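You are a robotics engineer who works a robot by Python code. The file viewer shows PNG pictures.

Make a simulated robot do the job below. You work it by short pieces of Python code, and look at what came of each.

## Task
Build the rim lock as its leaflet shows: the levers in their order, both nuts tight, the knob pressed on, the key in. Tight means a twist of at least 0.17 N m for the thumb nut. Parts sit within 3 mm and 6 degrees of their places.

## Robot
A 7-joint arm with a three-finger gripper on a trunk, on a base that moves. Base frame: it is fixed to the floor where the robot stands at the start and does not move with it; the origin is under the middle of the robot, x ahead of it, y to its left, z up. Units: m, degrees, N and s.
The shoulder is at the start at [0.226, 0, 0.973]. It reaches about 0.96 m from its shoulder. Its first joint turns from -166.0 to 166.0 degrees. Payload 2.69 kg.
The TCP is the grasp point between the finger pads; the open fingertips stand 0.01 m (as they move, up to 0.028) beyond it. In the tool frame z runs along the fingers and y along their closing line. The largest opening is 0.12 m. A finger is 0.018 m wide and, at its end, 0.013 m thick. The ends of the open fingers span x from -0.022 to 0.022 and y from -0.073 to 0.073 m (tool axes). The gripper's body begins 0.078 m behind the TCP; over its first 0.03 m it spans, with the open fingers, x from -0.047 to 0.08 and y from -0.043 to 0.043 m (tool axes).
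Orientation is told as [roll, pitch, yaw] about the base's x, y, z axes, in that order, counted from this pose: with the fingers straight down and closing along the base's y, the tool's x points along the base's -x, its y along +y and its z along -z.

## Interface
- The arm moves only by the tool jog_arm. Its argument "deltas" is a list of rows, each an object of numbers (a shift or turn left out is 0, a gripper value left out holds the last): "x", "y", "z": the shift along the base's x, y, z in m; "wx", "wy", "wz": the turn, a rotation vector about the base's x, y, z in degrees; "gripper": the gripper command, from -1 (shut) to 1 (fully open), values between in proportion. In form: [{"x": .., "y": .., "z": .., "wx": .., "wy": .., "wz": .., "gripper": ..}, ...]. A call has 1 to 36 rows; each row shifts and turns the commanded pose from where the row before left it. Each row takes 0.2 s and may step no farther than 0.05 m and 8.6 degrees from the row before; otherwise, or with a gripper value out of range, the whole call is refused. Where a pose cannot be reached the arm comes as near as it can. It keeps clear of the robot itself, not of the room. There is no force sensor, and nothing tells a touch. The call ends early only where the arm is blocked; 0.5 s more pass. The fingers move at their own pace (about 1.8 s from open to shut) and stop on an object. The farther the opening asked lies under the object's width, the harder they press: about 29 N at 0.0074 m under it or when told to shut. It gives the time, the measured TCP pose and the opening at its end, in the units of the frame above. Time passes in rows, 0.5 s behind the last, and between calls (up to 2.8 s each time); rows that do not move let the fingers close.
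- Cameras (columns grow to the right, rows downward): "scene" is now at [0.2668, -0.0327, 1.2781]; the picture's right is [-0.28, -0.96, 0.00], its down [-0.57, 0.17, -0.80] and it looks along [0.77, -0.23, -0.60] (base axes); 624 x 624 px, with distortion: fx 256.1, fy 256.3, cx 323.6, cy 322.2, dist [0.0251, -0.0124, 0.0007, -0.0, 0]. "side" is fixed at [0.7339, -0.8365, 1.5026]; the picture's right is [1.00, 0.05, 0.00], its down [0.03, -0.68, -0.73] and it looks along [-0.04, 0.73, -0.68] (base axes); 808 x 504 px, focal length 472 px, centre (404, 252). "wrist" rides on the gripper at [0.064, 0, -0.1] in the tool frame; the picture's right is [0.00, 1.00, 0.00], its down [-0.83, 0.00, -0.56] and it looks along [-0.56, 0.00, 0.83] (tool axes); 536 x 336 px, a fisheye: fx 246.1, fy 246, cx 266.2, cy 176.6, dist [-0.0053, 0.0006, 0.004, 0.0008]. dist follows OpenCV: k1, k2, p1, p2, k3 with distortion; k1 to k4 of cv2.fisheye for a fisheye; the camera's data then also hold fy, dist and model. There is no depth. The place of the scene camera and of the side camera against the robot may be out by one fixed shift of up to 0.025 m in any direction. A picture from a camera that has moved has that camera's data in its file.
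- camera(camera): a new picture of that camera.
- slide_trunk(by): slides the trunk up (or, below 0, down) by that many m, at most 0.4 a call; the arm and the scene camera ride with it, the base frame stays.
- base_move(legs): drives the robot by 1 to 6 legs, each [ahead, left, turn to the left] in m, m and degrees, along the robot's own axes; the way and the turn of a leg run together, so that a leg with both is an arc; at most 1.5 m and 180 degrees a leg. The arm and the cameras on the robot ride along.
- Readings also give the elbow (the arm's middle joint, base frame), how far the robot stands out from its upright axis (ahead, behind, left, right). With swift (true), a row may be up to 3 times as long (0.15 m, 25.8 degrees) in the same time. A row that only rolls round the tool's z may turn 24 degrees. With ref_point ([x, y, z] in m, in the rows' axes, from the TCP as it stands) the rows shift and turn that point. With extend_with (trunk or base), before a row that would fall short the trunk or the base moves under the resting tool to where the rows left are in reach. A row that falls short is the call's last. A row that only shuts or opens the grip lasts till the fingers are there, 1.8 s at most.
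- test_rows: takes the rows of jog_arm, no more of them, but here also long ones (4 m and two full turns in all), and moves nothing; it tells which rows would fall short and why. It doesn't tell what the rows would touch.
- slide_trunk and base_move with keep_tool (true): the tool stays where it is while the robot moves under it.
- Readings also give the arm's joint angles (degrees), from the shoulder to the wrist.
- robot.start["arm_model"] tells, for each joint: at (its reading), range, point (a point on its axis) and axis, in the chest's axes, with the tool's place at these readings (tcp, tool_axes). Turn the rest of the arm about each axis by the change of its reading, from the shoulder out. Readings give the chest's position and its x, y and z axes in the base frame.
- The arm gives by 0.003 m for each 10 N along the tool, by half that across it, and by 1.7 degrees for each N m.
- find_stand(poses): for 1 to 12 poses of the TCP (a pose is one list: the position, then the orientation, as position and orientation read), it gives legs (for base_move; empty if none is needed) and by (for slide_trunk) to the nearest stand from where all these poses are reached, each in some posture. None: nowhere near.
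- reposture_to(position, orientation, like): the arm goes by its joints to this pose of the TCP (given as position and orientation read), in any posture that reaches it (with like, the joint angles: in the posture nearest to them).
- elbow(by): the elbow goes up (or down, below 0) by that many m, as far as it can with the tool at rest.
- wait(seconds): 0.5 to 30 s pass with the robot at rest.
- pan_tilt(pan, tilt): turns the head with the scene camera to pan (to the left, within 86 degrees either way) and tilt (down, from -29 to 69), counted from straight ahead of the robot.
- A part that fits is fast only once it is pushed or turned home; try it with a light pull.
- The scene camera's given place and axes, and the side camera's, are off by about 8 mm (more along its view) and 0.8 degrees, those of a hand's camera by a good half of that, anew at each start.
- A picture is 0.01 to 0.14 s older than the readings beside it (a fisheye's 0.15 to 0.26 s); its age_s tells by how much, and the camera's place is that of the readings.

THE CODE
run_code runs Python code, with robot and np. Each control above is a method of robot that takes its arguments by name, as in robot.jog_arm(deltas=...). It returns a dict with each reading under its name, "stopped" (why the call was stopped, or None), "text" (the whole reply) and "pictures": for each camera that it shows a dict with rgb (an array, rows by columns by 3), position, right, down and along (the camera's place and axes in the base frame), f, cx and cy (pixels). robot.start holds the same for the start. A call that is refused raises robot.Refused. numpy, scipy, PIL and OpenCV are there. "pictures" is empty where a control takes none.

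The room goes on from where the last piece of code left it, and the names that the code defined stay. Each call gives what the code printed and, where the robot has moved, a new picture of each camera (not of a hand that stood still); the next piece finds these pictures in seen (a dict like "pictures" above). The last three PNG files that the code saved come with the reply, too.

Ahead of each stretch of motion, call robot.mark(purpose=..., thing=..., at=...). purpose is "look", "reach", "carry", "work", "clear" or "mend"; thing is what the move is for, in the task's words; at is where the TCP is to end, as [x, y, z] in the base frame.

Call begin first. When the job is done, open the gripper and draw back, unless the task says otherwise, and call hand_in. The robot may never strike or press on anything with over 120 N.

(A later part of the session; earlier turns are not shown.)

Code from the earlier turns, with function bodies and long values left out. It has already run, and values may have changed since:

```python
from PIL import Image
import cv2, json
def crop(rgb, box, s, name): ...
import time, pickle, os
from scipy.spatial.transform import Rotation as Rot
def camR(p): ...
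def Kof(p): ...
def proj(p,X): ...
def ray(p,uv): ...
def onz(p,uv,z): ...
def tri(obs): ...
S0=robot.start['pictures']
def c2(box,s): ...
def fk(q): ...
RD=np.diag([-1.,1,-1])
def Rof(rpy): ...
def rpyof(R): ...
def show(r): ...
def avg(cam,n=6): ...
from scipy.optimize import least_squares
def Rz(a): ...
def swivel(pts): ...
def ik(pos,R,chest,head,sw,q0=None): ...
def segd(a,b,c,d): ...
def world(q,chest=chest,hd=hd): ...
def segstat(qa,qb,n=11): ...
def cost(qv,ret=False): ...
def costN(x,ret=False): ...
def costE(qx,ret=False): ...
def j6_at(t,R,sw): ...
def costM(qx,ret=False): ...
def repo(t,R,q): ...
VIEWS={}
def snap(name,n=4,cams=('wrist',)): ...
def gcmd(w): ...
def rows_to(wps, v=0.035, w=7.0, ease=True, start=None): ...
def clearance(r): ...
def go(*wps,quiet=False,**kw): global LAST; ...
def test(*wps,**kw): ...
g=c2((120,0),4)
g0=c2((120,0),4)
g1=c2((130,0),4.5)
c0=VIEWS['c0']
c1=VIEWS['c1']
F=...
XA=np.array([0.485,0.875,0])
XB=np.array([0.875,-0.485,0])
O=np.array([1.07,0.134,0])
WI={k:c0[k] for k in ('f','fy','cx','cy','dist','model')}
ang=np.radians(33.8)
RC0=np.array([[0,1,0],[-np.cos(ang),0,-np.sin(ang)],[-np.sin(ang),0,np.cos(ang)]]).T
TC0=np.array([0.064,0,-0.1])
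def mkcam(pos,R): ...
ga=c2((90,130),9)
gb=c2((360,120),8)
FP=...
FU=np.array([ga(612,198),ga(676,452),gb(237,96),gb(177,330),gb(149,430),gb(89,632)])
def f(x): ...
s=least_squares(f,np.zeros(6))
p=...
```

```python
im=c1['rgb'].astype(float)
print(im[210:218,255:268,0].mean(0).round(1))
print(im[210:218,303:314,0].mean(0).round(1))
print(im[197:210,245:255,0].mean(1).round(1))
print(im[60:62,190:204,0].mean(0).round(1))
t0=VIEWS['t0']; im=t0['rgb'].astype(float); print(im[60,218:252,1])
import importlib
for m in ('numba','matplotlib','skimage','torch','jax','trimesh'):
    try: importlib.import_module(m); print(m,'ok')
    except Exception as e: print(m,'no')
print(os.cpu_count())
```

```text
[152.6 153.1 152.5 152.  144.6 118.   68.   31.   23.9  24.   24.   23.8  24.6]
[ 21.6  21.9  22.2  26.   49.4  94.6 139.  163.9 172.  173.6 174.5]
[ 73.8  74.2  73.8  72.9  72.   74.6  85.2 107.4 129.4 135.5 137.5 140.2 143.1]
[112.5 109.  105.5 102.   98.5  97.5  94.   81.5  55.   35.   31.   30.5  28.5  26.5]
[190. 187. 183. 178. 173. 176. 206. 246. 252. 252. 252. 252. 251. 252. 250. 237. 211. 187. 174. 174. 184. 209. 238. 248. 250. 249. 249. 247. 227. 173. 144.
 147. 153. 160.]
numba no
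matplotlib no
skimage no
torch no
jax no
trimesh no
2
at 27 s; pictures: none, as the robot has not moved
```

```python
lib=r'''
from scipy.ndimage import map_coordinates
from scipy.optimize import least_squares
def seg(p,q,n=8,m=0.12):
    p=np.array(p,float);q=np.array(q,float); t=np.linspace(m,1-m,n)[:,None]; return p+(q-p)*t, np.repeat(((q-p)/max(np.linalg.norm(q-p),1e-9))[None],n,0)
def circ(c,r,n=12,a0=0,a1=360):
    t=np.radians(np.linspace(a0,a1,n,endpoint=(a1-a0)<360)); return np.array(c,float)+r*np.stack([np.cos(t),np.sin(t),0*t],1), np.stack([-np.sin(t),np.cos(t),0*t],1)
def rect(a0,a1,b0,b1,z,na=8,nb=8,m=0.12):
    return [seg((a0,b0,z),(a1,b0,z),na,m),seg((a0,b1,z),(a1,b1,z),na,m),seg((a0,b0,z),(a0,b1,z),nb,max(m,0.2 if nb<5 else m)),seg((a1,b0,z),(a1,b1,z),nb,max(m,0.2 if nb<5 else m))]
def cyl(c,r,z0,z1,cam,n=4):
    d=np.array(cam[:2])-c; D=np.linalg.norm(d); th=np.arctan2(d[1],d[0]); al=np.arccos(min(r/max(D,1e-6),1)); out=[]
    for s in (1,-1):
        q=np.array(c)+r*np.array([np.cos(th+s*al),np.sin(th+s*al)]); out.append(seg((*q,z0),(*q,z1),n))
    return out
def cat(E): return np.concatenate([e[0] for e in E]),np.concatenate([e[1] for e in E])
def rv2m(v): return cv2.Rodrigues(np.radians(np.array(v,float)))[0]
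def pcam(c):
    r=np.hypot(c[:,0],c[:,1]); th=np.arctan2(r,c[:,2]); k=WI['dist']; t2=th*th
    s=th*(1+t2*(k[0]+t2*(k[1]+t2*(k[2]+t2*k[3]))))/np.maximum(r,1e-12)
    return np.stack([WI['f']*c[:,0]*s+WI['cx'],WI['fy']*c[:,1]*s+WI['cy']],1)
def hit(o,X,boxes,stop=0.6):
    d=X-o; L=np.linalg.norm(d,axis=1); d=d/L[:,None]; d=np.where(np.abs(d)<1e-9,1e-9,d); out=np.zeros(len(X),bool)
    for b in boxes:
        lo=np.array(b[0::2],float); hi=np.array(b[1::2],float); t1=(lo-o)/d; t2=(hi-o)/d
        tn=np.minimum(t1,t2).max(1); tf=np.maximum(t1,t2).min(1); out|=(tn<tf)&(tn<L-stop)&(tf>0)
    return out
def tipz(w):  # mm beyond the TCP at opening w (mm)
    return float(np.interp(w,TIPW,TIPZ))
def fingerboxes(w,m=1.2):
    h=w/2; z=tipz(w); B=[]
    for x0,x1,s in ((-9,9,-1),(4,22,1),(-22,-4,1)):
        y=sorted((s*(h-m),s*(h+13+m))); B.append((x0-m,x1+m,y[0],y[1],z-42,z+m))
        y=sorted((s*(h+1),s*(h+20))); B.append((x0-2-m,x1+2+m,y[0],y[1],z-58,z-38))
        y=sorted((s*(min(h,20)-1),s*(max(h+18,42)))); B.append((x0-m,x1+m,y[0],y[1],-80,z-50))
    return B
def findedge(img,uv,n,R,thr=6):
    s=np.arange(-R-1,R+1.01,0.25); t=np.stack([-n[:,1],n[:,0]],1); prof=0
    for k in (-0.7,0,0.7):
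        Q=uv[:,None]+n[:,None]*s[None,:,None]+t[:,None]*k
        prof=prof+np.stack([map_coordinates(img[...,c],[Q[...,1],Q[...,0]],order=3,prefilter=False,mode='nearest') for c in range(3)],-1)/3
    g=np.linalg.norm(prof[:,4:]-prof[:,:-4],axis=2); s=s[2:-2]
    pk=(g[:,1:-1]>=g[:,:-2])&(g[:,1:-1]>g[:,2:]); sc=np.where(pk,np.minimum(g[:,1:-1],60)*np.exp(-0.5*(s[1:-1]/(0.6*R))**2),0)
    i=sc.argmax(1)+1; j=np.arange(len(uv)); a,b,c=g[j,i-1],g[j,i],g[j,i+1]
    off=s[i]+0.25*0.5*(a-c)/np.where(np.abs(a-2*b+c)<1e-9,-1,a-2*b+c)
    return off,b,(sc.max(1)>0)&(b>thr)
def toolpose(v,P):
    p,R=VIEWS[v]['cmd']; d=P.get('v_'+v,np.zeros(6)); return p*1000+d[:3],rv2m(d[3:])@R
def campose(v,P):
    p,R=toolpose(v,P); h=P['he']; return p+R@(TC0*1000+h[:3]),R@rv2m(h[3:])@RC0
def wcam(v):
    p,R=campose(v,PAR); d=mkcam(p/1000,R); d['rgb']=VIEWS[v]['rgb']; return d
def objpose(o,v,P):
    x=P['o_'+o]; R=Rz(x[5])@rv2m([x[3],x[4],0]); t=x[:3]
    if OBJ[o].get('held'):
        tp,tR=toolpose(v,P); return tp+tR@(FLIP@t),tR@FLIP@R
    if OBJ[o].get('on'):
        tp,tR=objpose(OBJ[o]['on'],v,P); return tp+tR@t,tR@R
    return t,R
FLIP=np.diag([1.,-1,-1])   # hand frame: tool x, -y, -z (z up when the fingers point down)
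def shape(o,P):
    k=OBJ[o]['kind']; return dict(zip(KIND[k]['names'],P['s_'+k]))
def model(o,v,P):
    t,R=objpose(o,v,P); cp,cR=campose(v,P); cam=R.T@(cp-t); S=shape(o,P)
    X,T=cat(KIND[OBJ[o]['kind']]['edges'](S,cam,OBJ[o],P)); return X,T,t,R,cp,cR,cam,S
def imgof(v):
    if 'spl' not in VIEWS[v]:
        from scipy.ndimage import spline_filter
        VIEWS[v]['spl']=np.stack([spline_filter(VIEWS[v]['rgb'][...,c].astype(np.float32),output=np.float32) for c in range(3)],-1)
    return VIEWS[v]['spl']
def visible(o,v,P,others=()):
    X,T,t,R,cp,cR,cam,S=model(o,v,P); W=X@R.T+t
    uv=pcam((W-cp)@cR); u2=pcam((W+0.1*T@R.T-cp)@cR); d=u2-uv; L=np.linalg.norm(d,axis=1); n=np.stack([-d[:,1],d[:,0]],1)/np.maximum(L,1e-9)[:,None]
    ok=(uv[:,0]>25)&(uv[:,0]<510)&(uv[:,1]>3)&(uv[:,1]<303)&(L>0.015)
    ok&=~hit(cam,X,KIND[OBJ[o]['kind']]['boxes'](S,-0.15))
    tp,tR=toolpose(v,P); ok&=~hit(tR.T@(cp-tp),(W-tp)@tR,fingerboxes(VIEWS[v]['read']['gripper_width']*1000,OBJ[o].get('fm',1.5)),-1)
    for q in others:
        if q==o: continue
        t2,R2=objpose(q,v,P); ok&=~hit(R2.T@(cp-t2),(W-t2)@R2,KIND[OBJ[q]['kind']]['boxes'](shape(q,P),OBJ[q].get('om',1.0)),2.0)
    return uv,n,ok
def observe(o,v,R,others=()):
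    uv,n,ok=visible(o,v,PAR,others); idx=np.where(ok)[0]
    if len(idx)==0: return None
    off,g,good=findedge(imgof(v),uv[idx],n[idx],R); idx=idx[good]
    return dict(o=o,v=v,idx=idx,uv=uv[idx]+n[idx]*off[good,None],n=n[idx],w=np.clip(g[good]/30,0.3,1))
def resid(ob,P):
    if 'pts' in ob:
        cp,cR=campose(ob['v'],P); X=ob['pts'](P); return ((pcam((X-cp)@cR)-ob['uv'])*ob['w']).ravel()
    X,T,t,R,cp,cR,cam,S=model(ob['o'],ob['v'],P); uv=pcam((X[ob['idx']]@R.T+t-cp)@cR)
    return ((uv-ob['uv'])*ob['n']).sum(1)*ob['w']
def deps(ob):
    d={'he','v_'+ob['v']}|set(ob.get('deps',()))
    o=ob.get('o')
    while o: d|={'o_'+o,'s_'+OBJ[o]['kind']}|set(KIND[OBJ[o]['kind']].get('deps',())); o=OBJ[o].get('on')
    return d
def solve(obs,free,iters=4,sig=0.3,extra=None):
    keys=[k for k in free]; sl={}; n=0
    for k in keys: sl[k]=np.where(PRI[k][1]>0)[0]; 
    col={}
    for k in keys: col[k]=np.arange(n,n+len(sl[k])); n+=len(sl[k])
    for it in range(iters):
        H=np.zeros((n,n)); b=np.zeros(n); allr=[]
        for ob in obs:
            r0=resid(ob,PAR); allr.append(r0); w=1/(1+(r0/sig)**2)/(sig*1.5)**2; J=[]; C=[]
            for k in keys:
                if k not in deps(ob): continue
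                for c,i in zip(col[k],sl[k]):
                    old=PAR[k][i]; PAR[k][i]=old+1e-3; J.append((resid(ob,PAR)-r0)/1e-3); PAR[k][i]=old; C.append(c)
            if not C: continue
            J=np.array(J).T; C=np.array(C); H[np.ix_(C,C)]+=J.T@(J*w[:,None]); b[C]-=J.T@(w*r0)
        for k in keys:
            m,s=PRI[k]; H[col[k],col[k]]+=1/s[sl[k]]**2; b[col[k]]-=((PAR[k]-m)[sl[k]])/s[sl[k]]**2
        dx=np.linalg.solve(H,b)
        for k in keys: PAR[k][sl[k]]+=dx[col[k]]
        if np.abs(dx).max()<0.004: break
    sd=np.sqrt(np.diag(np.linalg.inv(H)))
    for k in keys: SIG[k]=np.zeros(len(PAR[k])); SIG[k][sl[k]]=sd[col[k]]
    return allr
def setp(k,val,sig,mean=None):
    PAR[k]=np.array(val,float); PRI[k]=(np.array(val if mean is None else mean,float),np.broadcast_to(np.array(sig,float),PAR[k].shape).copy())
def addview(v,sp=0.7,sr=0.15):
    setp('v_'+v,np.zeros(6),[sp]*3+[sr]*3)
def addobj(o,kind,pose,sig=(5,5,3,0.3,0.3,5),**kw):
    OBJ[o]=dict(kind=kind,**kw); setp('o_'+o,pose,sig)
def addkind(k,S,edges,boxes,sig=2.0,**kw):
    names=list(S); KIND[k]=dict(names=names,edges=edges,boxes=boxes,**kw)
    setp('s_'+k,[S[n][0] if isinstance(S[n],tuple) else S[n] for n in names],[S[n][1] if isinstance(S[n],tuple) else sig for n in names])
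def fit(pairs,free,Rs=(5,3,2,1.5),fixed=(),others=None,keep=True,verbose=True):
    for R in Rs:
        obs=[observe(o,v,R,(others or {}).get(v,[q for q,u in pairs if u==v])) for o,v in pairs]; obs=[ob for ob in obs if ob is not None and len(ob['idx'])]
        res=solve(obs+list(fixed),free,iters=3,sig=max(0.25,R*0.15))
    if keep:
        for ob in obs: OBS[(ob['o'],ob['v'])]=ob
    if verbose: print(' | '.join(f"{ob['o']}@{ob['v']} n{len(r)} med{np.median(np.abs(r)):.2f} in{(np.abs(r)<0.5).mean():.2f}" for ob,r in zip(obs,res)))
    return obs
def pp(*keys):
    for k in keys:
        if k.startswith('s_'): print(k,{n:round(float(x),2) for n,x in zip(KIND[k[2:]]['names'],PAR[k])})
        else: print(k,PAR[k].round(2),'+-',SIG.get(k,np.zeros(1)).round(2))
def draw(v,objs,box=None,s=4,name='a.png',gain=1.0,gamma=1.0,pts=()):
    box=box or (110,0,420,300); im=VIEWS[v]['rgb'][box[1]:box[3],box[0]:box[2]].astype(np.float32)
    im=cv2.resize(im,None,fx=s,fy=s,interpolation=cv2.INTER_CUBIC); im=np.ascontiguousarray((255*np.clip(im*gain/255,0,1)**gamma).astype(np.uint8))
    cols=[(255,0,0),(0,255,255),(255,0,255),(0,255,0),(0,80,255)]
    for i,o in enumerate(objs):
        uv,n,ok=visible(o,v,PAR,objs)
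        for u in uv[ok]: cv2.circle(im,(int(round(((u[0]-box[0]+.5)*s-.5)*8)),int(round(((u[1]-box[1]+.5)*s-.5)*8))),12,cols[i%5],-1,cv2.LINE_AA,3)
    if len(pts):
        cp,cR=campose(v,PAR)
        for u in pcam((np.array(pts,float)-cp)@cR): cv2.drawMarker(im,(int(round((u[0]-box[0]+.5)*s-.5)),int(round((u[1]-box[1]+.5)*s-.5))),(0,255,0),cv2.MARKER_CROSS,9,1)
    Image.fromarray(im).save(name); return im
def ortho(v,o,z,ar,br,s=8,name=None,gain=1.0,gamma=1.0,grid=10):
    # picture of the plane z of object o: a up, -b (object -y) to the right
    t,R=objpose(o,v,PAR); cp,cR=campose(v,PAR)
    A=np.arange(ar[1],ar[0],-1/s); B=np.arange(br[1],br[0],-1/s); AA,BB=np.meshgrid(A,B,indexing='ij')
    X=np.stack([AA.ravel(),BB.ravel(),np.full(AA.size,z)],1)@R.T+t; uv=pcam((X-cp)@cR).astype(np.float32)
    im=cv2.remap(VIEWS[v]['rgb'].astype(np.float32),uv[:,0].reshape(AA.shape),uv[:,1].reshape(AA.shape),cv2.INTER_CUBIC)
    im=np.ascontiguousarray((255*np.clip(im*gain/255,0,1)**gamma).astype(np.uint8))
    if grid:
        for a in np.arange(np.ceil(ar[0]/grid)*grid,ar[1]+.01,grid):
            cv2.putText(im,f'{a:g}',(2,int((ar[1]-a)*s)+4),0,0.4,(255,255,0),1)
            for b in np.arange(np.ceil(br[0]/grid)*grid,br[1]+.01,grid): cv2.drawMarker(im,(int(round((br[1]-b)*s)),int(round((ar[1]-a)*s))),(0,255,255),cv2.MARKER_CROSS,5,1)
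        for b in np.arange(np.ceil(br[0]/grid)*grid,br[1]+.01,grid): cv2.putText(im,f'{b:g}',(int((br[1]-b)*s)-8,11),0,0.4,(255,255,0),1)
    if name: Image.fromarray(im).save(name)
    return im
'''
exec(lib)
PAR={};PRI={};SIG={};OBJ={};KIND={};OBS={}
TIPW=[0,30,60,90,120]; TIPZ=[28,28,26,20,10]
setp('he',[1.71,-2.96,2.47,0.08,-0.09,-0.3],[4,4,4,.4,.4,.4],mean=np.zeros(6))
# object frames: x = a (toward the back wall / tail), y = toward the near side, z up
def case_edges(S,cam,ob,P):
    L,W,H,t=S['L'],S['W'],S['H'],S['t']; E=[]
    E+=[seg((-L,W,H),(L,W,H),22,.04),seg((-L,-W,H),(L,-W,H),22,.04),seg((L,-W,H),(L,W,H),18,.05)]
    E+=[seg((-L+t,W-t,H),(L-t,W-t,H),14,.05),seg((-L+t,-W+t,H),(L-t,-W+t,H),14,.05),seg((L-t,-W+t,H),(L-t,W-t,H),10,.05)]
    g=[W,S['g1'],S['g2'],S['g3'],S['g4'],-W]
    for i in (0,2,4): E+=[seg((-L,g[i],H),(-L,g[i+1],H),7 if i==2 else 2,.15 if i==2 else .35),seg((-L+t,g[i],H),(-L+t,g[i+1],H),5 if i==2 else 1,.15 if i==2 else .5)]
    for i in (1,3): E+=[seg((-L,g[i],0),(-L,g[i+1],0),6,.2)]
    for i,sg in ((1,-1),(2,1),(3,-1),(4,1)):
        a=-L if sg*(cam[1]-g[i])>0 else -L+t
        if cam[0]<-L: a=-2*L+t-a
        E+=[seg((a,g[i],4),(a,g[i],H),6,.12)]
    E+=rect(S['ja0'],S['ja1'],S['jb0'],S['jb1'],S['jz'],24,20,.04)
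    return E
def case_boxes(S,m):
    L,W,H,t=S['L'],S['W'],S['H'],S['t']
    B=[(-L,L,W-t,W,-3,H),(-L,L,-W,-W+t,-3,H),(L-t,L,-W,W,-3,H),(-L,-L+t,S['g1'],W,-3,H),(-L,-L+t,S['g3'],S['g2'],-3,H),(-L,-L+t,-W,S['g4'],-3,H),(-L,L,-W,W,-3,0)]
    return [tuple(np.array(b)+np.array([-m,m]*3)) for b in B]+[(-66,-54,-12,0,0,45),(54,66,-12,0,0,45)]
addkind('case',dict(L=75,W=53,H=30,t=3,g1=39.5,g2=14,g3=-28.5,g4=-46,ja0=-105,ja1=105,jb0=-83,jb1=83,jz=(-3,1.0)),case_edges,case_boxes,sig=3)
for v in ('t0','c0','c1'): addview(v)
Oc=O*1000+XA*(-3.5)+XB*(3+3)
addobj('case','case',[Oc[0],Oc[1],830,0,0,60.3],sig=(10,10,10,.1,.1,3))
draw('c1',['case'],(130,0,410,260),4,'a.png'); _=draw('c0',['case'],(130,0,410,160),4,'b.png')
```

```text
at 27 s; pictures: a.png, b.png
```

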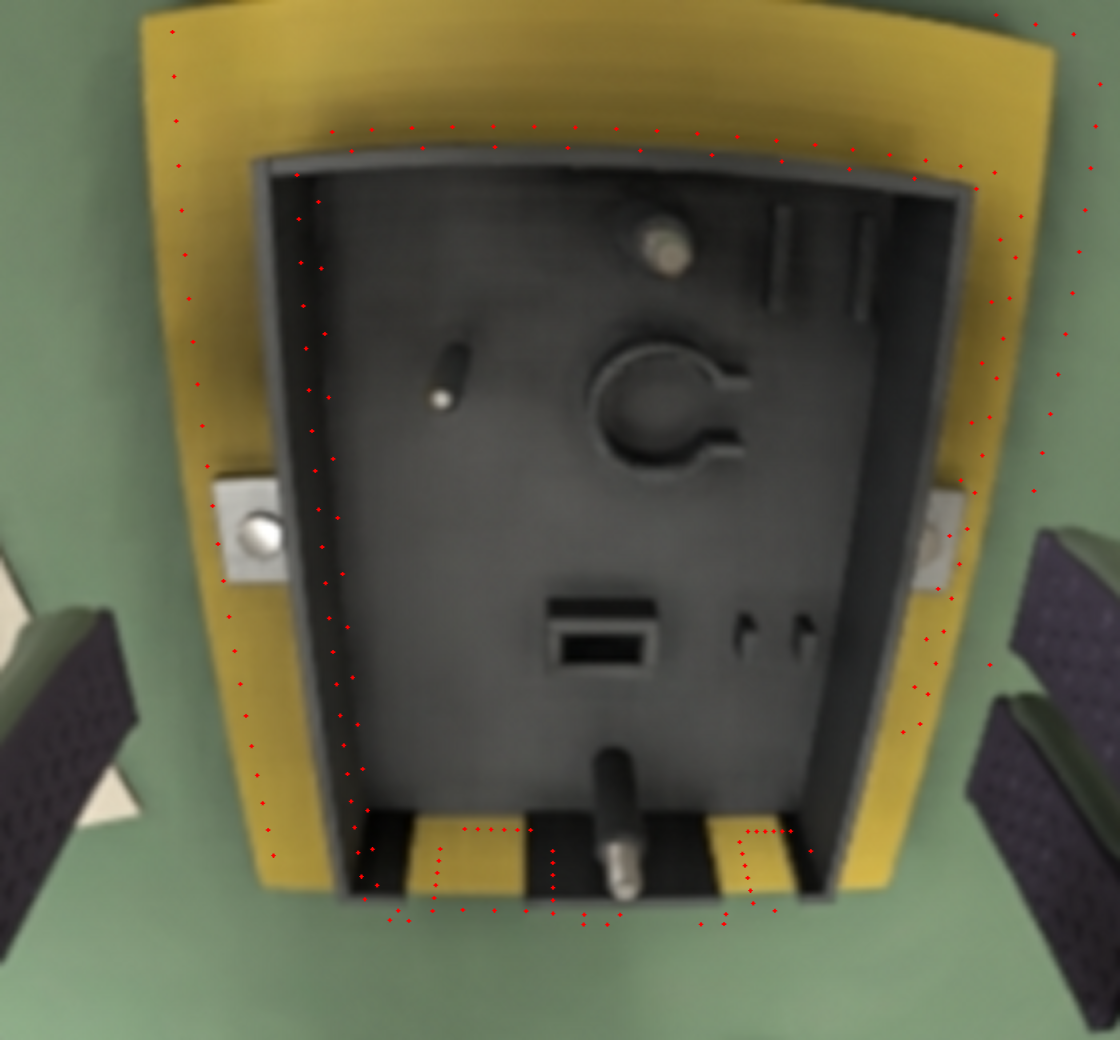

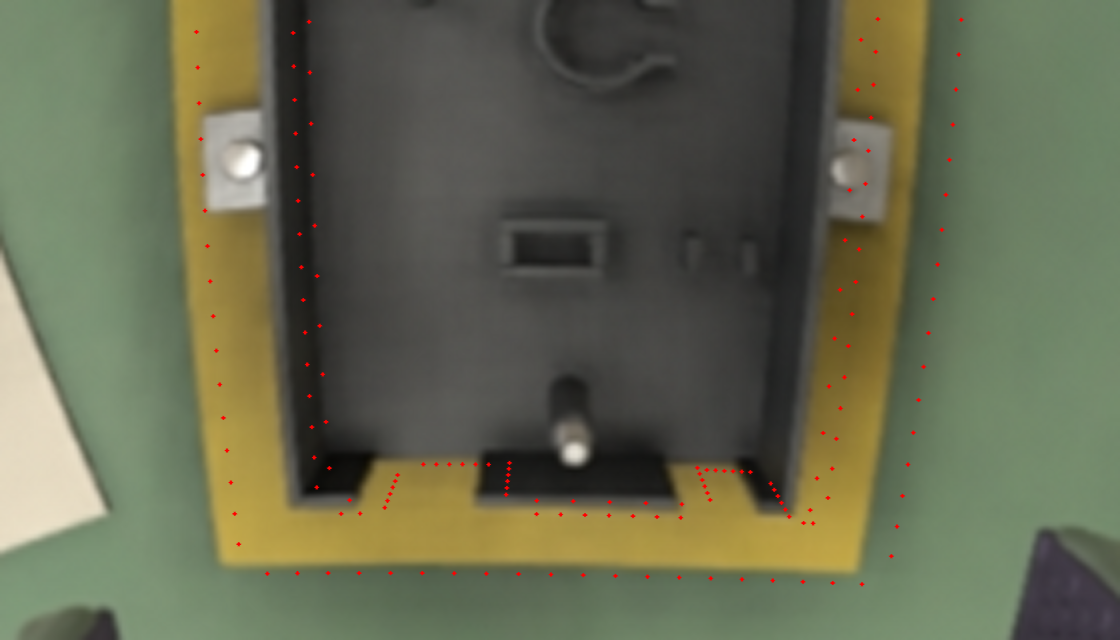

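```python
def ptobs(o,v,fn,uv,w=0.3):
    def pts(P):
        t,R=objpose(o,v,P); return np.array(fn(shape(o,P)),float)@R.T+t
    return dict(o=o,v=v,pts=pts,uv=np.array(uv,float),w=w)
def seed(obs,free,verbose=True):
    for sg in (30,10,3,1): res=solve(obs,free,iters=3,sig=sg)
    if verbose: print([float(np.abs(r/ob['w']).max().round(1)) for r,ob in zip(res,obs)])
def fing_obs(v,FPmm,FU,w=0.6):
    def pts(P):
        p,R=toolpose(v,P); return FPmm@R.T+p
    return dict(v=v,pts=pts,uv=FU,w=w)
FING=[fing_obs('c0',FP*1000,FU)]
front=lambda S:[(-S['L'],S['W'],S['H']),(-S['L'],-S['W'],S['H'])]+[(-S['L'],S[g],S['H']) for g in('g1','g2','g3','g4')]+[(-S['L'],S[g],0) for g in('g1','g2','g3','g4')]+[(S['ja0'],S['jb1'],S['jz']),(S['ja0'],S['jb0'],S['jz'])]
ks=list(F)[:12]
ob=[ptobs('case','c0',front,[g0(*F[k][0]) for k in ks],1),ptobs('case','c1',front,[g1(*F[k][1]) for k in ks],1),
    ptobs('case','c1',lambda S:[(S['L'],S['W'],S['H']),(S['L'],-S['W'],S['H']),(S['ja1'],S['jb1'],S['jz']),(S['ja1'],S['jb0'],S['jz'])],[g1(283,178),g1(1097,208),g1(157,20),g1(1188,56)],1)]
seed(ob,['o_case','s_case','v_c0','v_c1']); pp('o_case','s_case','v_c0','v_c1')
fit([('case','c0'),('case','c1')],['o_case','s_case','v_c0','v_c1','he'],Rs=(2.5,2,1.5,1.5),fixed=FING); pp('o_case','s_case','v_c0','v_c1','he')
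draw('c1',['case'],(130,0,410,260),4,'a.png'); _=draw('c0',['case'],(130,0,410,160),4,'b.png')
```

```text
[0.9, 0.9, 0.2]
o_case [1066.89  129.76  824.11    0.01    0.     60.62] +- [0.72 0.8  2.13 0.1  0.1  0.23]
s_case {'L': 73.97, 'W': 54.27, 'H': 30.24, 't': 3.0, 'g1': 39.99, 'g2': 14.08, 'g3': -29.08, 'g4': -46.53, 'ja0': -103.48, 'ja1': 103.45, 'jb0': -83.52, 'jb1': 84.47, 'jz': -3.12}
v_c0 [ 0.13 -0.06 -0.04 -0.01 -0.01  0.01] +- [0.59 0.63 0.67 0.15 0.14 0.15]
v_c1 [-0.1   0.05  0.07 -0.01 -0.01 -0.02] +- [0.59 0.63 0.67 0.14 0.14 0.14]
case@c0 n158 med0.09 in1.00 | case@c1 n186 med0.09 in0.97
o_case [1067.04  129.34  824.58    0.05   -0.02   60.54] +- [0.58 0.69 1.87 0.1  0.1  0.21]
s_case {'L': 74.17, 'W': 54.42, 'H': 29.96, 't': 2.86, 'g1': 39.82, 'g2': 13.88, 'g3': -28.59, 'g4': -46.92, 'ja0': -103.58, 'ja1': 103.94, 'jb0': -83.82, 'jb1': 83.72, 'jz': -3.65}
v_c0 [-0.06 -0.05 -0.18 -0.04  0.02  0.13] +- [0.53 0.59 0.55 0.12 0.12 0.11]
v_c1 [ 0.09  0.04  0.2  -0.05 -0.09 -0.12] +- [0.53 0.59 0.54 0.12 0.12 0.11]
he [ 1.97 -4.25  2.72 -0.4  -0.25 -0.44] +- [0.39 0.61 0.37 0.18 0.16 0.19]
at 27 s; pictures: a.png, b.png
```

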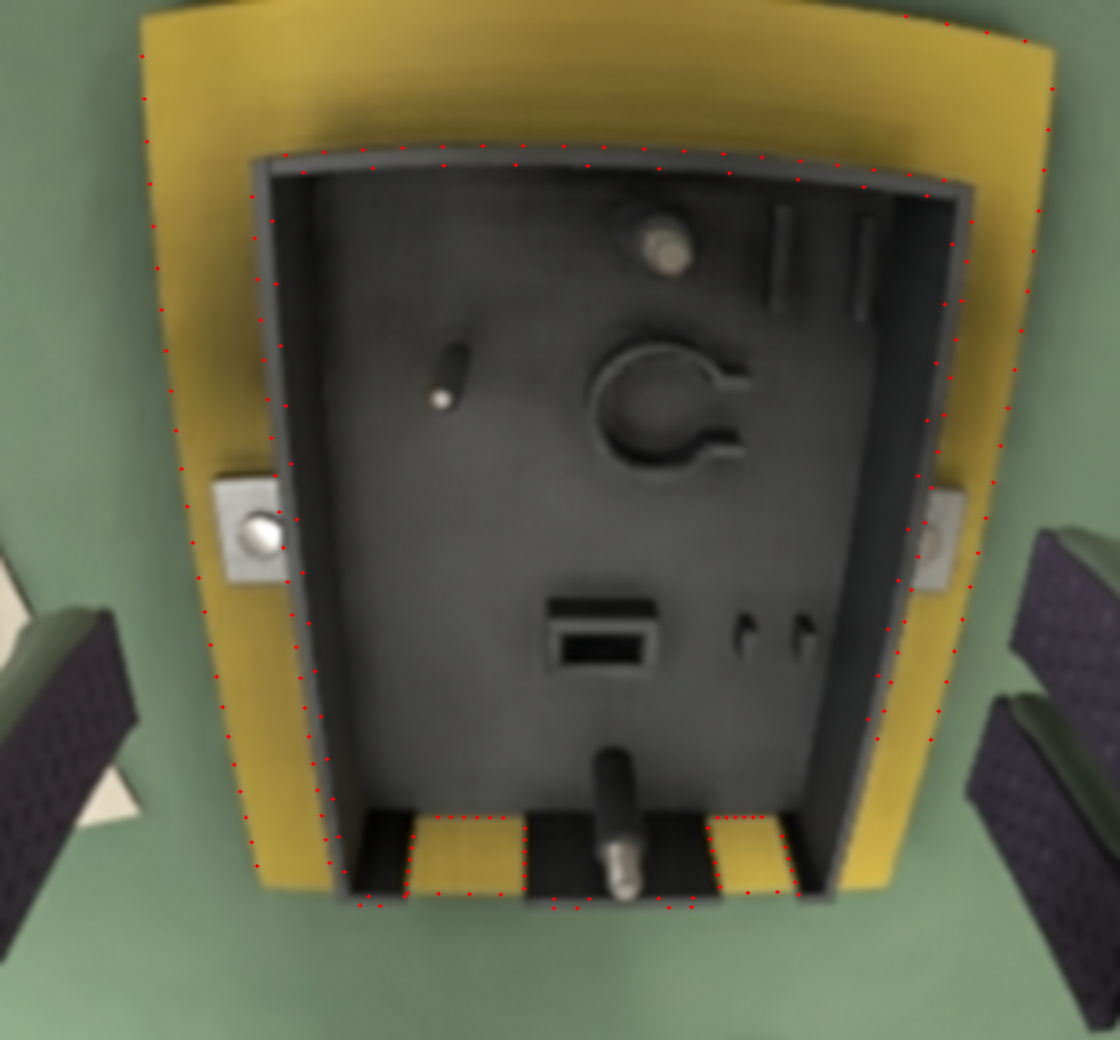

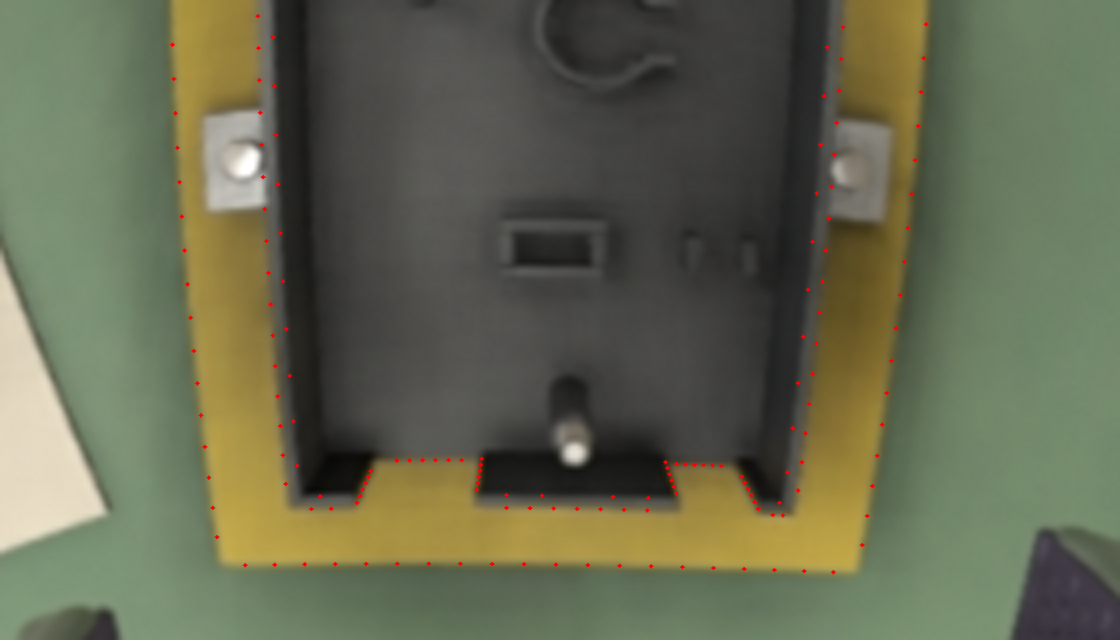

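```python
gt=c2((60,0),3)
crop(c0['rgb'],(130,230,370,320),5.5,'c.png')
a=ortho('c1','case',0,(-80,80),(-58,58),7,gain=2.2); b=ortho('c1','case',6,(-80,80),(-58,58),7,gain=2.2); Image.fromarray(np.hstack([a,b])).save('a.png')
addkind('none',dict(x=0),None,lambda S,m:[]); addobj('tray','none',[830,-300,806,0,0,85.8],sig=(0,0,0,0,0,0))
_=ortho('t0','tray',12,(-250,250),(-180,200),2.6,'b.png',grid=50)
```

```text
at 27 s; pictures: c.png, a.png, b.png
```

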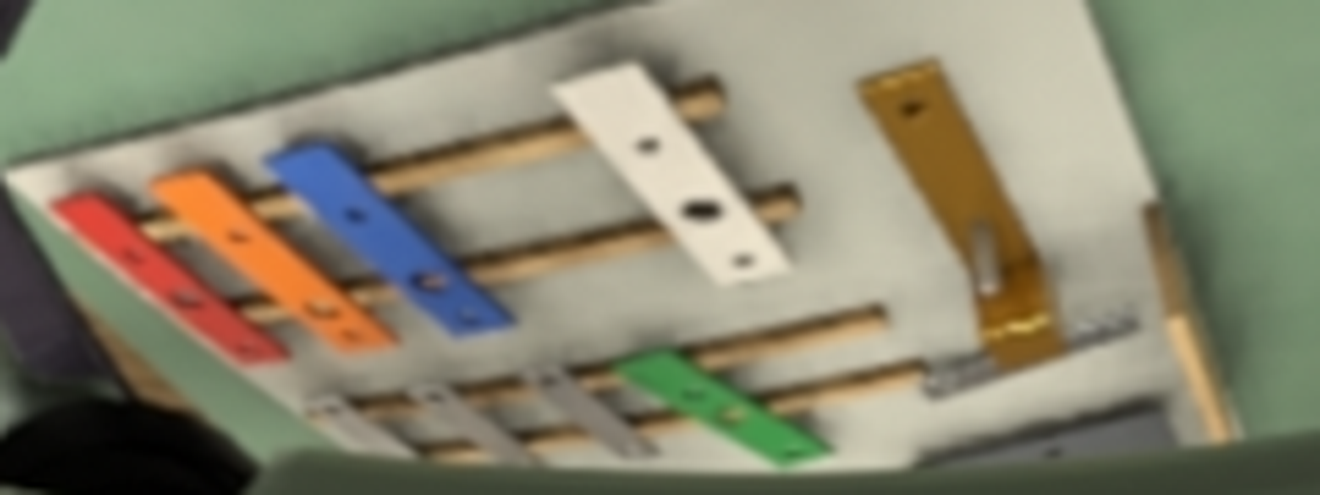

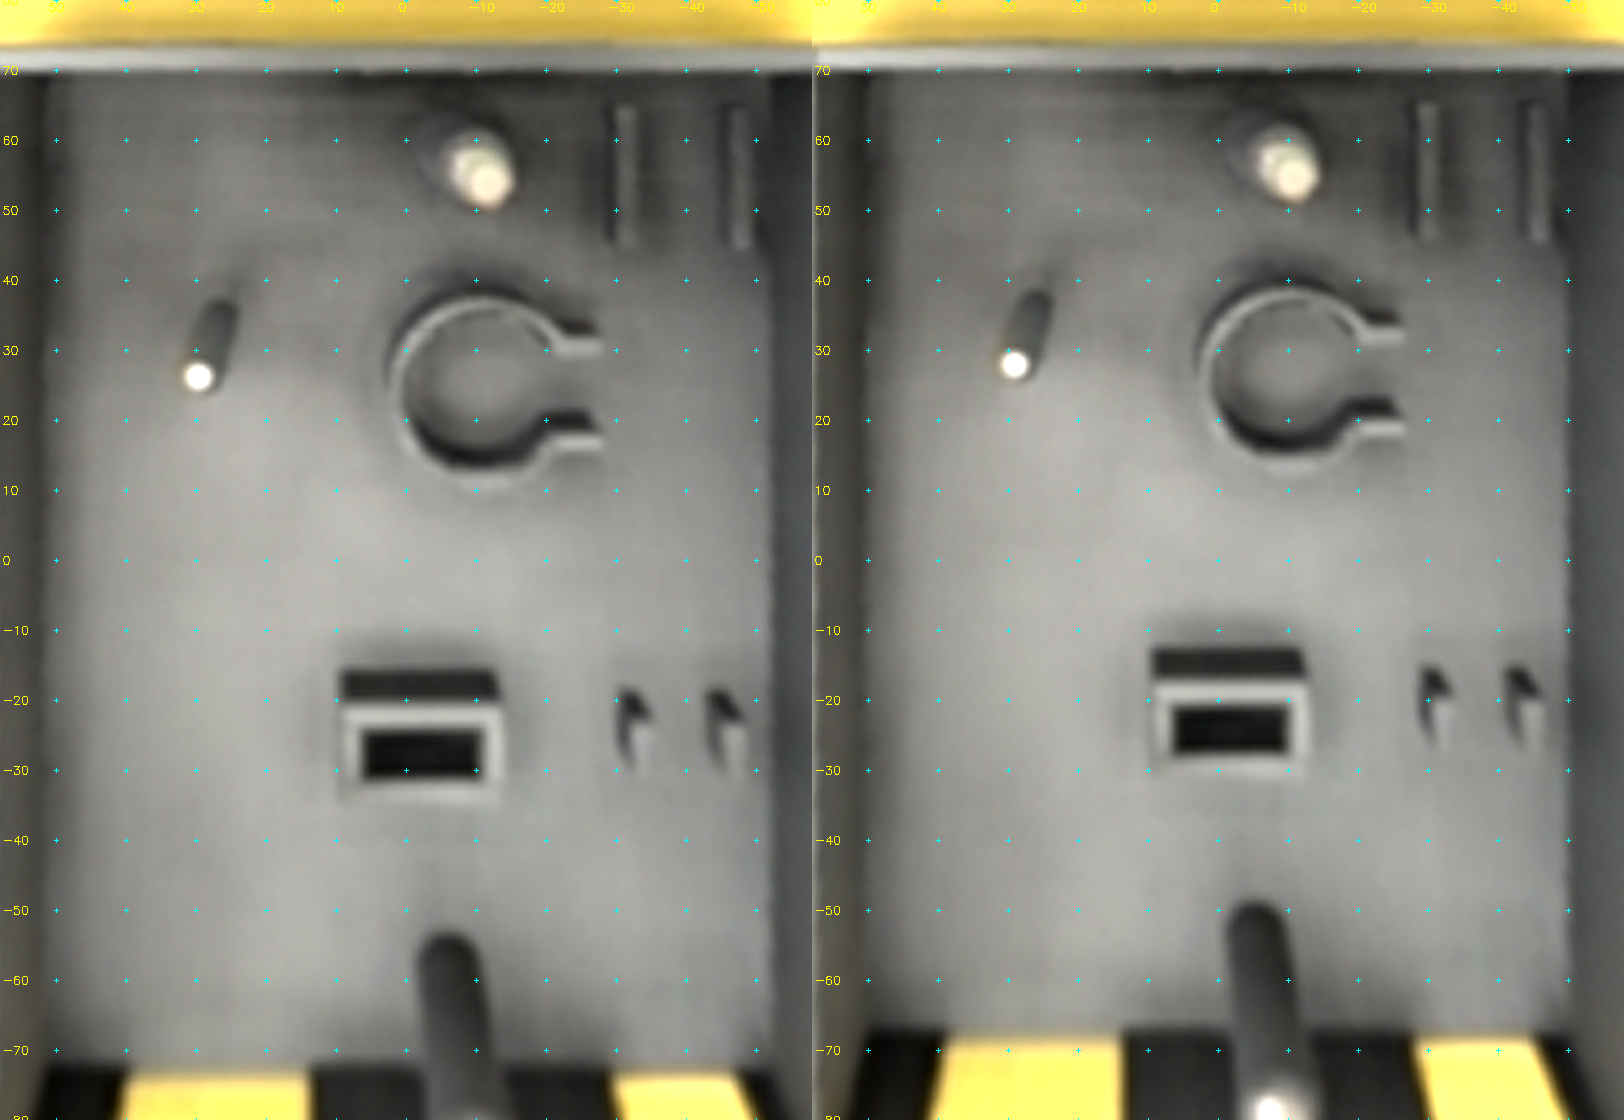

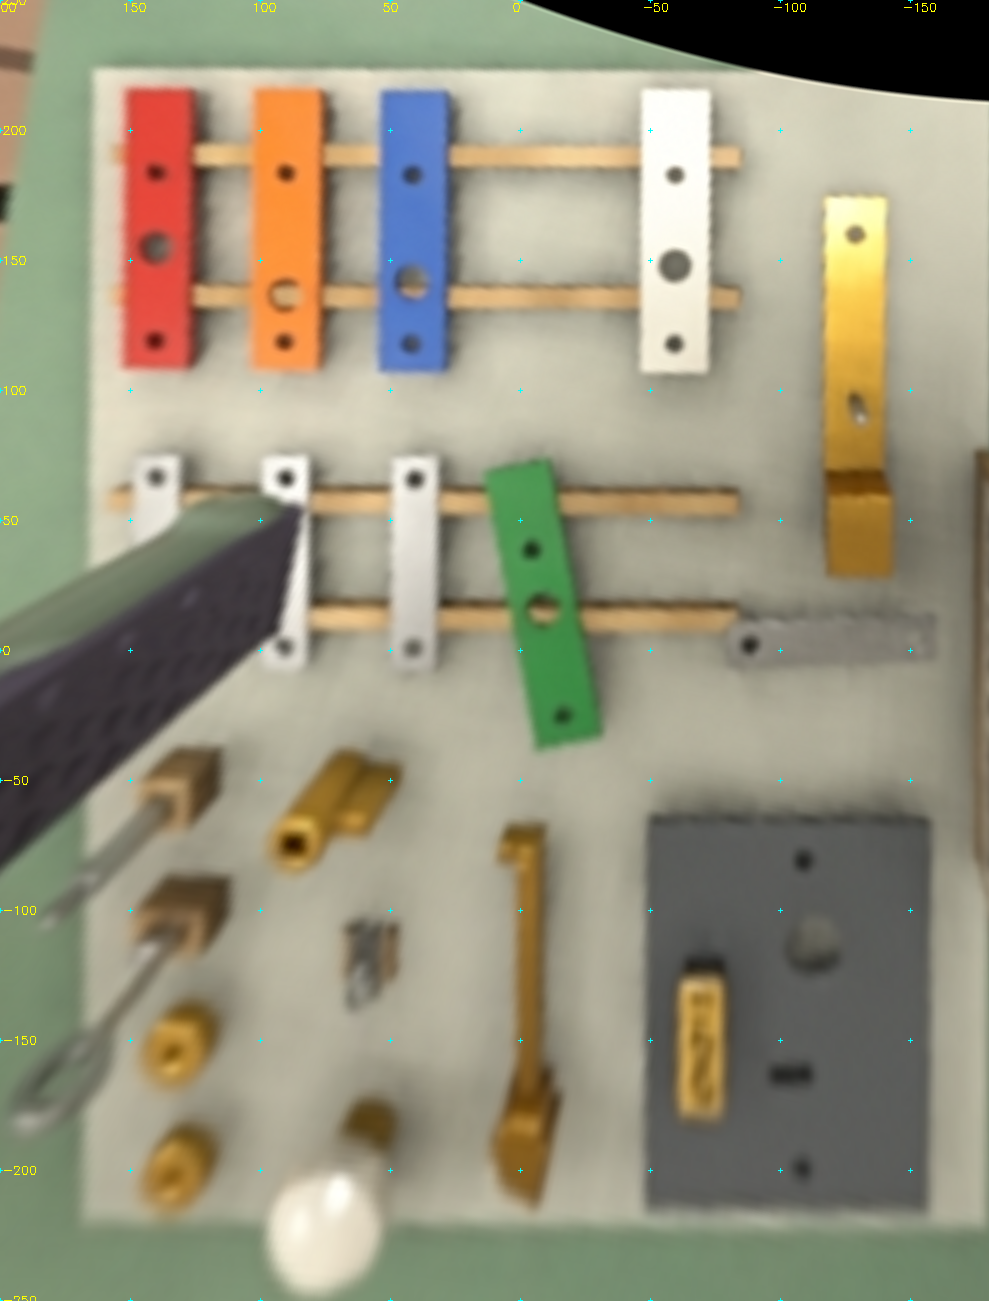

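```python
def sil(a0,a1,b0,b1,z0,z1,cam,na=8,nb=3,sides='1111'):
    E=[]
    if sides[0]=='1': z=z0 if cam[1]<b0 else z1; E.append(seg((a0,b0,z),(a1,b0,z),na,.06))
    if sides[1]=='1': z=z0 if cam[1]>b1 else z1; E.append(seg((a0,b1,z),(a1,b1,z),na,.06))
    if sides[2]=='1': z=z0 if cam[0]<a0 else z1; E.append(seg((a0,b0,z),(a0,b1,z),nb,.22))
    if sides[3]=='1': z=z0 if cam[0]>a1 else z1; E.append(seg((a1,b0,z),(a1,b1,z),nb,.22))
    return E
def lever_edges(S,cam,ob,P):   # origin: pivot hole, top face
    return sil(-S['D']-S['e'],S['tail'],-S['w'],S['w'],-S['t'],0,cam,22,5)+[circ((0,0,0),S['r'],10),circ((-S['D'],0,0),S['r'],10),circ((-S[ob['gate']],0,0),S['R'],12)]
def lever_boxes(S,m): return [(-S['D']-S['e']-m,S['tail']+m,-S['w']-m,S['w']+m,-S['t']-m,m)]
addkind('lever',dict(D=65,e=11,tail=32,w=13,t=(3,0.7),r=(3.2,.5),R=(6,.5),red=29,orange=47,blue=41,white=35,green=23),lever_edges,lever_boxes,sig=2)
def spacer_edges(S,cam,ob,P):
    D=P['s_lever'][0]; return sil(-D-S['e'],S['e'],-S['w'],S['w'],-S['t'],0,cam,16,4)+[circ((0,0,0),S['r'],10),circ((-D,0,0),S['r'],10)]
addkind('spacer',dict(e=8,w=9,t=(2,0.7),r=(3.2,.5)),spacer_edges,lambda S,m:[(-65-S['e']-m,S['e']+m,-S['w']-m,S['w']+m,-S['t']-m,m)],sig=1.5,deps=['s_lever'])
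def tray2(a,y,z): t,R=objpose('tray','t0',PAR); return t+R@[a,y,z]
for n,a,y,yaw in [('red',183.5,140,0),('orange',183.5,90,0),('blue',183,41.5,0),('white',183,-59.5,0),('green',38.5,-4.5,10.7)]:
    addobj(n,'lever',[*tray2(a,y,12),0,0,85.6+yaw],sig=(8,8,8,.15,.15,4),gate=n)
for n,a,y,yaw in [('sp1',66.5,140,0),('sp2',66,90,0),('sp3',65.5,40.5,0)]:
    addobj(n,'spacer',[*tray2(a,y,11),0,0,85.6+yaw],sig=(8,8,8,.15,.15,4))
gc=c2((130,230),5.5); w0=wcam('t0'); w1=wcam('c0')
for n,(a,b) in dict(white=((512,113),(648,146)),whiteb=((530,196),(702,210)),blue=((281,181),(357,215)),orange=((190,215),(238,236)),bolt=((698,136),(912,108)),green=((469,454),(693,396))).items():
    print(n,tri([(w0,gt(*a)),(w1,gc(*b))]))
TR=['red','orange','blue','white','green','sp2','sp3']
draw('t0',TR,(60,0,340,220),4,'a.png'); _=draw('c0',TR,(130,230,370,320),5,'b.png')
```

```text
white (array([ 0.9007, -0.1211,  0.8142]), [1.6083436970309817, 1.2430040267864022])
whiteb (array([ 0.8977, -0.1565,  0.8137]), [1.5892864307937082, 1.1864463988024796])
blue (array([ 0.798 , -0.1138,  0.813 ]), [1.1991497479941982, 0.9156747067769617])
orange (array([ 0.7478, -0.1094,  0.8118]), [1.2068082697463225, 0.9264387267107348])
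bolt (array([ 0.9693, -0.1498,  0.8076]), [1.7008570736077826, 1.3301373059571215])
green (array([ 0.8337, -0.2624,  0.8145]), [1.9067351937347186, 1.3460738777473575])
at 27 s; pictures: a.png, b.png
```

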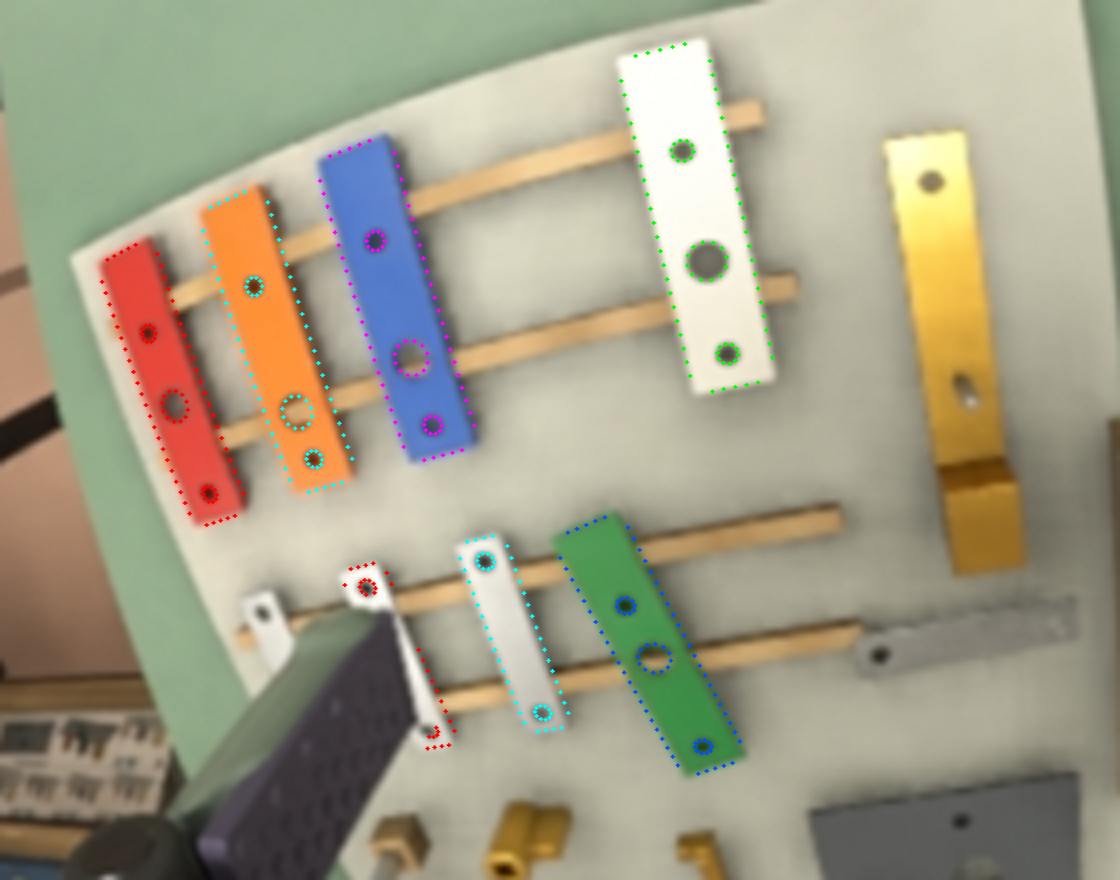

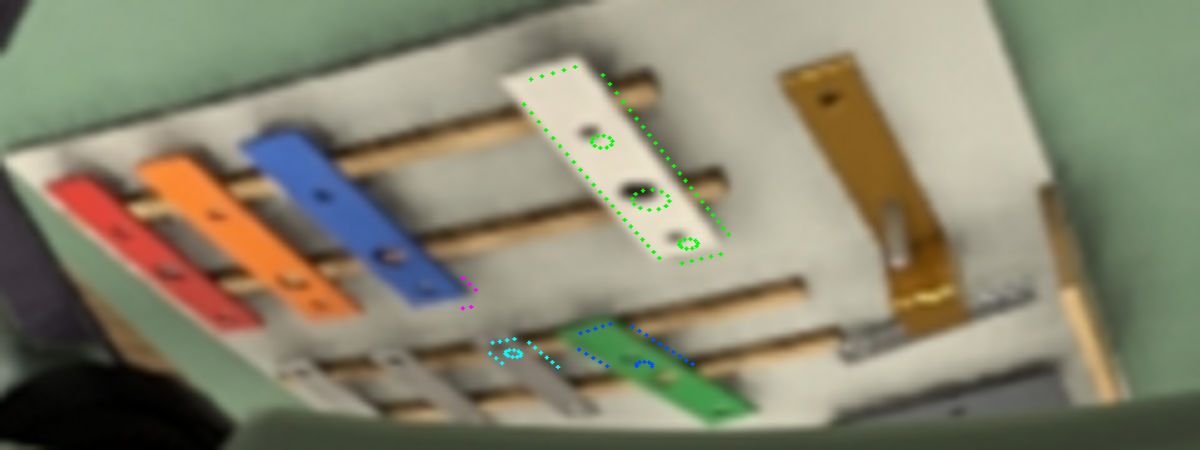

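```python
def fingerboxes(w,m=1.2):
    h=w/2; z=tipz(w); B=[]
    for x0,x1,s in ((-9,9,-1),(4,22,1),(-22,-4,1)):
        y=sorted((s*(h-m),s*(h+13+m))); B.append((x0-m,x1+m,y[0],y[1],z-42,z+m))
        y=sorted((s*(h+1),s*(h+20))); B.append((x0-1-m,x1+1+m,y[0],y[1],z-57,z-38))
        for f in np.linspace(0.12,0.9,6):
            yc=(h+10)*(1-f)+24*f; zc=(z-48)*(1-f)-82*f; B.append((x0-m,x1+m,s*yc-9,s*yc+9,zc-7,zc+7))
    return B
ob=[]
for n,(a,b,a2,b2) in dict(white=((512,113),(648,146),(546,265),(742,260)),blue=((281,181),(357,215),(323,319),(470,318)),orange=((190,215),(238,236),(234,345),(353,336)),red=((111,249),(134,257),(156,370),(249,349)),green=((469,454),(693,396),(527,559),(792,452))).items():
    fn=lambda S:[(0,0,0),(-S['D'],0,0)]
    ob+=[ptobs(n,'t0',fn,[gt(*a),gt(*a2)],1),ptobs(n,'c0',fn,[gc(*b),gc(*b2)],1)]
LV=['red','orange','blue','white','green']
free=['he','v_t0','v_c0','v_c1','o_case','s_case','s_lever']+['o_'+n for n in LV]
seed(ob+FING+list(OBS.values()),free,False)
for n in ('sp1','sp2','sp3'):
    cp,_=campose('t0',PAR); x=PAR['o_'+n]; x[:3]=cp+(x[:3]-cp)*(cp[2]-PAR['o_white'][2]+1)/(cp[2]-x[2])
fit([(n,v) for n in LV for v in ('t0','c0')]+[('white','c1'),('sp3','t0'),('case','c0'),('case','c1')],free+['o_sp3','s_spacer'],Rs=(2,1.5,1.2),fixed=FING)
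pp(*free,'o_sp3','s_spacer')
draw('t0',TR,(60,0,340,220),4,'a.png'); _=draw('c0',TR,(130,230,370,320),5,'b.png')
```

```text
red@t0 n86 med0.12 in0.95 | orange@t0 n86 med0.12 in0.99 | orange@c0 n65 med0.19 in0.92 | blue@t0 n86 med0.16 in0.98 | blue@c0 n85 med0.23 in0.80 | white@t0 n86 med0.12 in1.00 | white@c0 n86 med0.16 in0.93 | green@t0 n85 med0.24 in0.84 | green@c0 n32 med0.27 in0.81 | white@c1 n20 med0.11 in1.00 | sp3@t0 n60 med0.06 in1.00 | case@c0 n158 med0.08 in1.00 | case@c1 n208 med0.08 in0.97
he [ 2.03 -4.46  2.69 -0.36 -0.27 -0.67] +- [0.33 0.51 0.36 0.16 0.13 0.14]
v_t0 [-0.31  0.66  0.13  0.05  0.21 -0.09] +- [0.6  0.64 0.61 0.13 0.13 0.11]
v_c0 [ 0.28 -0.63  0.01 -0.12 -0.05  0.26] +- [0.46 0.53 0.48 0.1  0.1  0.09]
v_c1 [ 0.22 -0.04  0.02 -0.05 -0.16 -0.01] +- [0.52 0.57 0.49 0.11 0.11 0.09]
o_case [1067.07  128.79  823.12    0.05   -0.03   60.88] +- [0.54 0.57 1.23 0.09 0.09 0.14]
s_case {'L': 74.72, 'W': 54.83, 'H': 30.17, 't': 2.89, 'g1': 40.11, 'g2': 13.97, 'g3': -28.81, 'g4': -47.29, 'ja0': -104.43, 'ja1': 104.73, 'jb0': -84.52, 'jb1': 84.36, 'jz': -3.78}
s_lever {'D': 65.65, 'e': 11.0, 'tail': 33.13, 'w': 12.88, 't': 0.68, 'r': 3.17, 'R': 6.29, 'red': 29.47, 'orange': 47.65, 'blue': 41.51, 'white': 35.33, 'green': 22.97}
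o_red [ 697.93 -105.95  813.56   -0.04    0.     85.39] +- [1.43 1.1  1.5  0.15 0.15 0.31]
o_orange [ 749.48 -109.79  814.65    0.01   -0.02   85.11] +- [1.19 1.   1.12 0.15 0.14 0.26]
o_blue [ 798.75 -114.02  815.01   -0.05   -0.06   85.42] +- [1.02 0.92 1.03 0.15 0.14 0.24]
o_white [ 901.13 -121.11  815.54    0.06    0.05   85.53] +- [0.8  0.82 0.9  0.15 0.13 0.19]
o_green [ 835.11 -262.38  815.66   -0.04   -0.02   96.83] +- [1.13 1.3  1.13 0.15 0.14 0.27]
o_sp3 [ 791.44 -232.03  815.44    0.     -0.     85.32] +- [1.47 1.38 2.2  0.15 0.15 0.31]
s_spacer {'e': 8.02, 'w': 8.39, 't': 1.61, 'r': 3.15}
at 27 s; pictures: a.png, b.png
```

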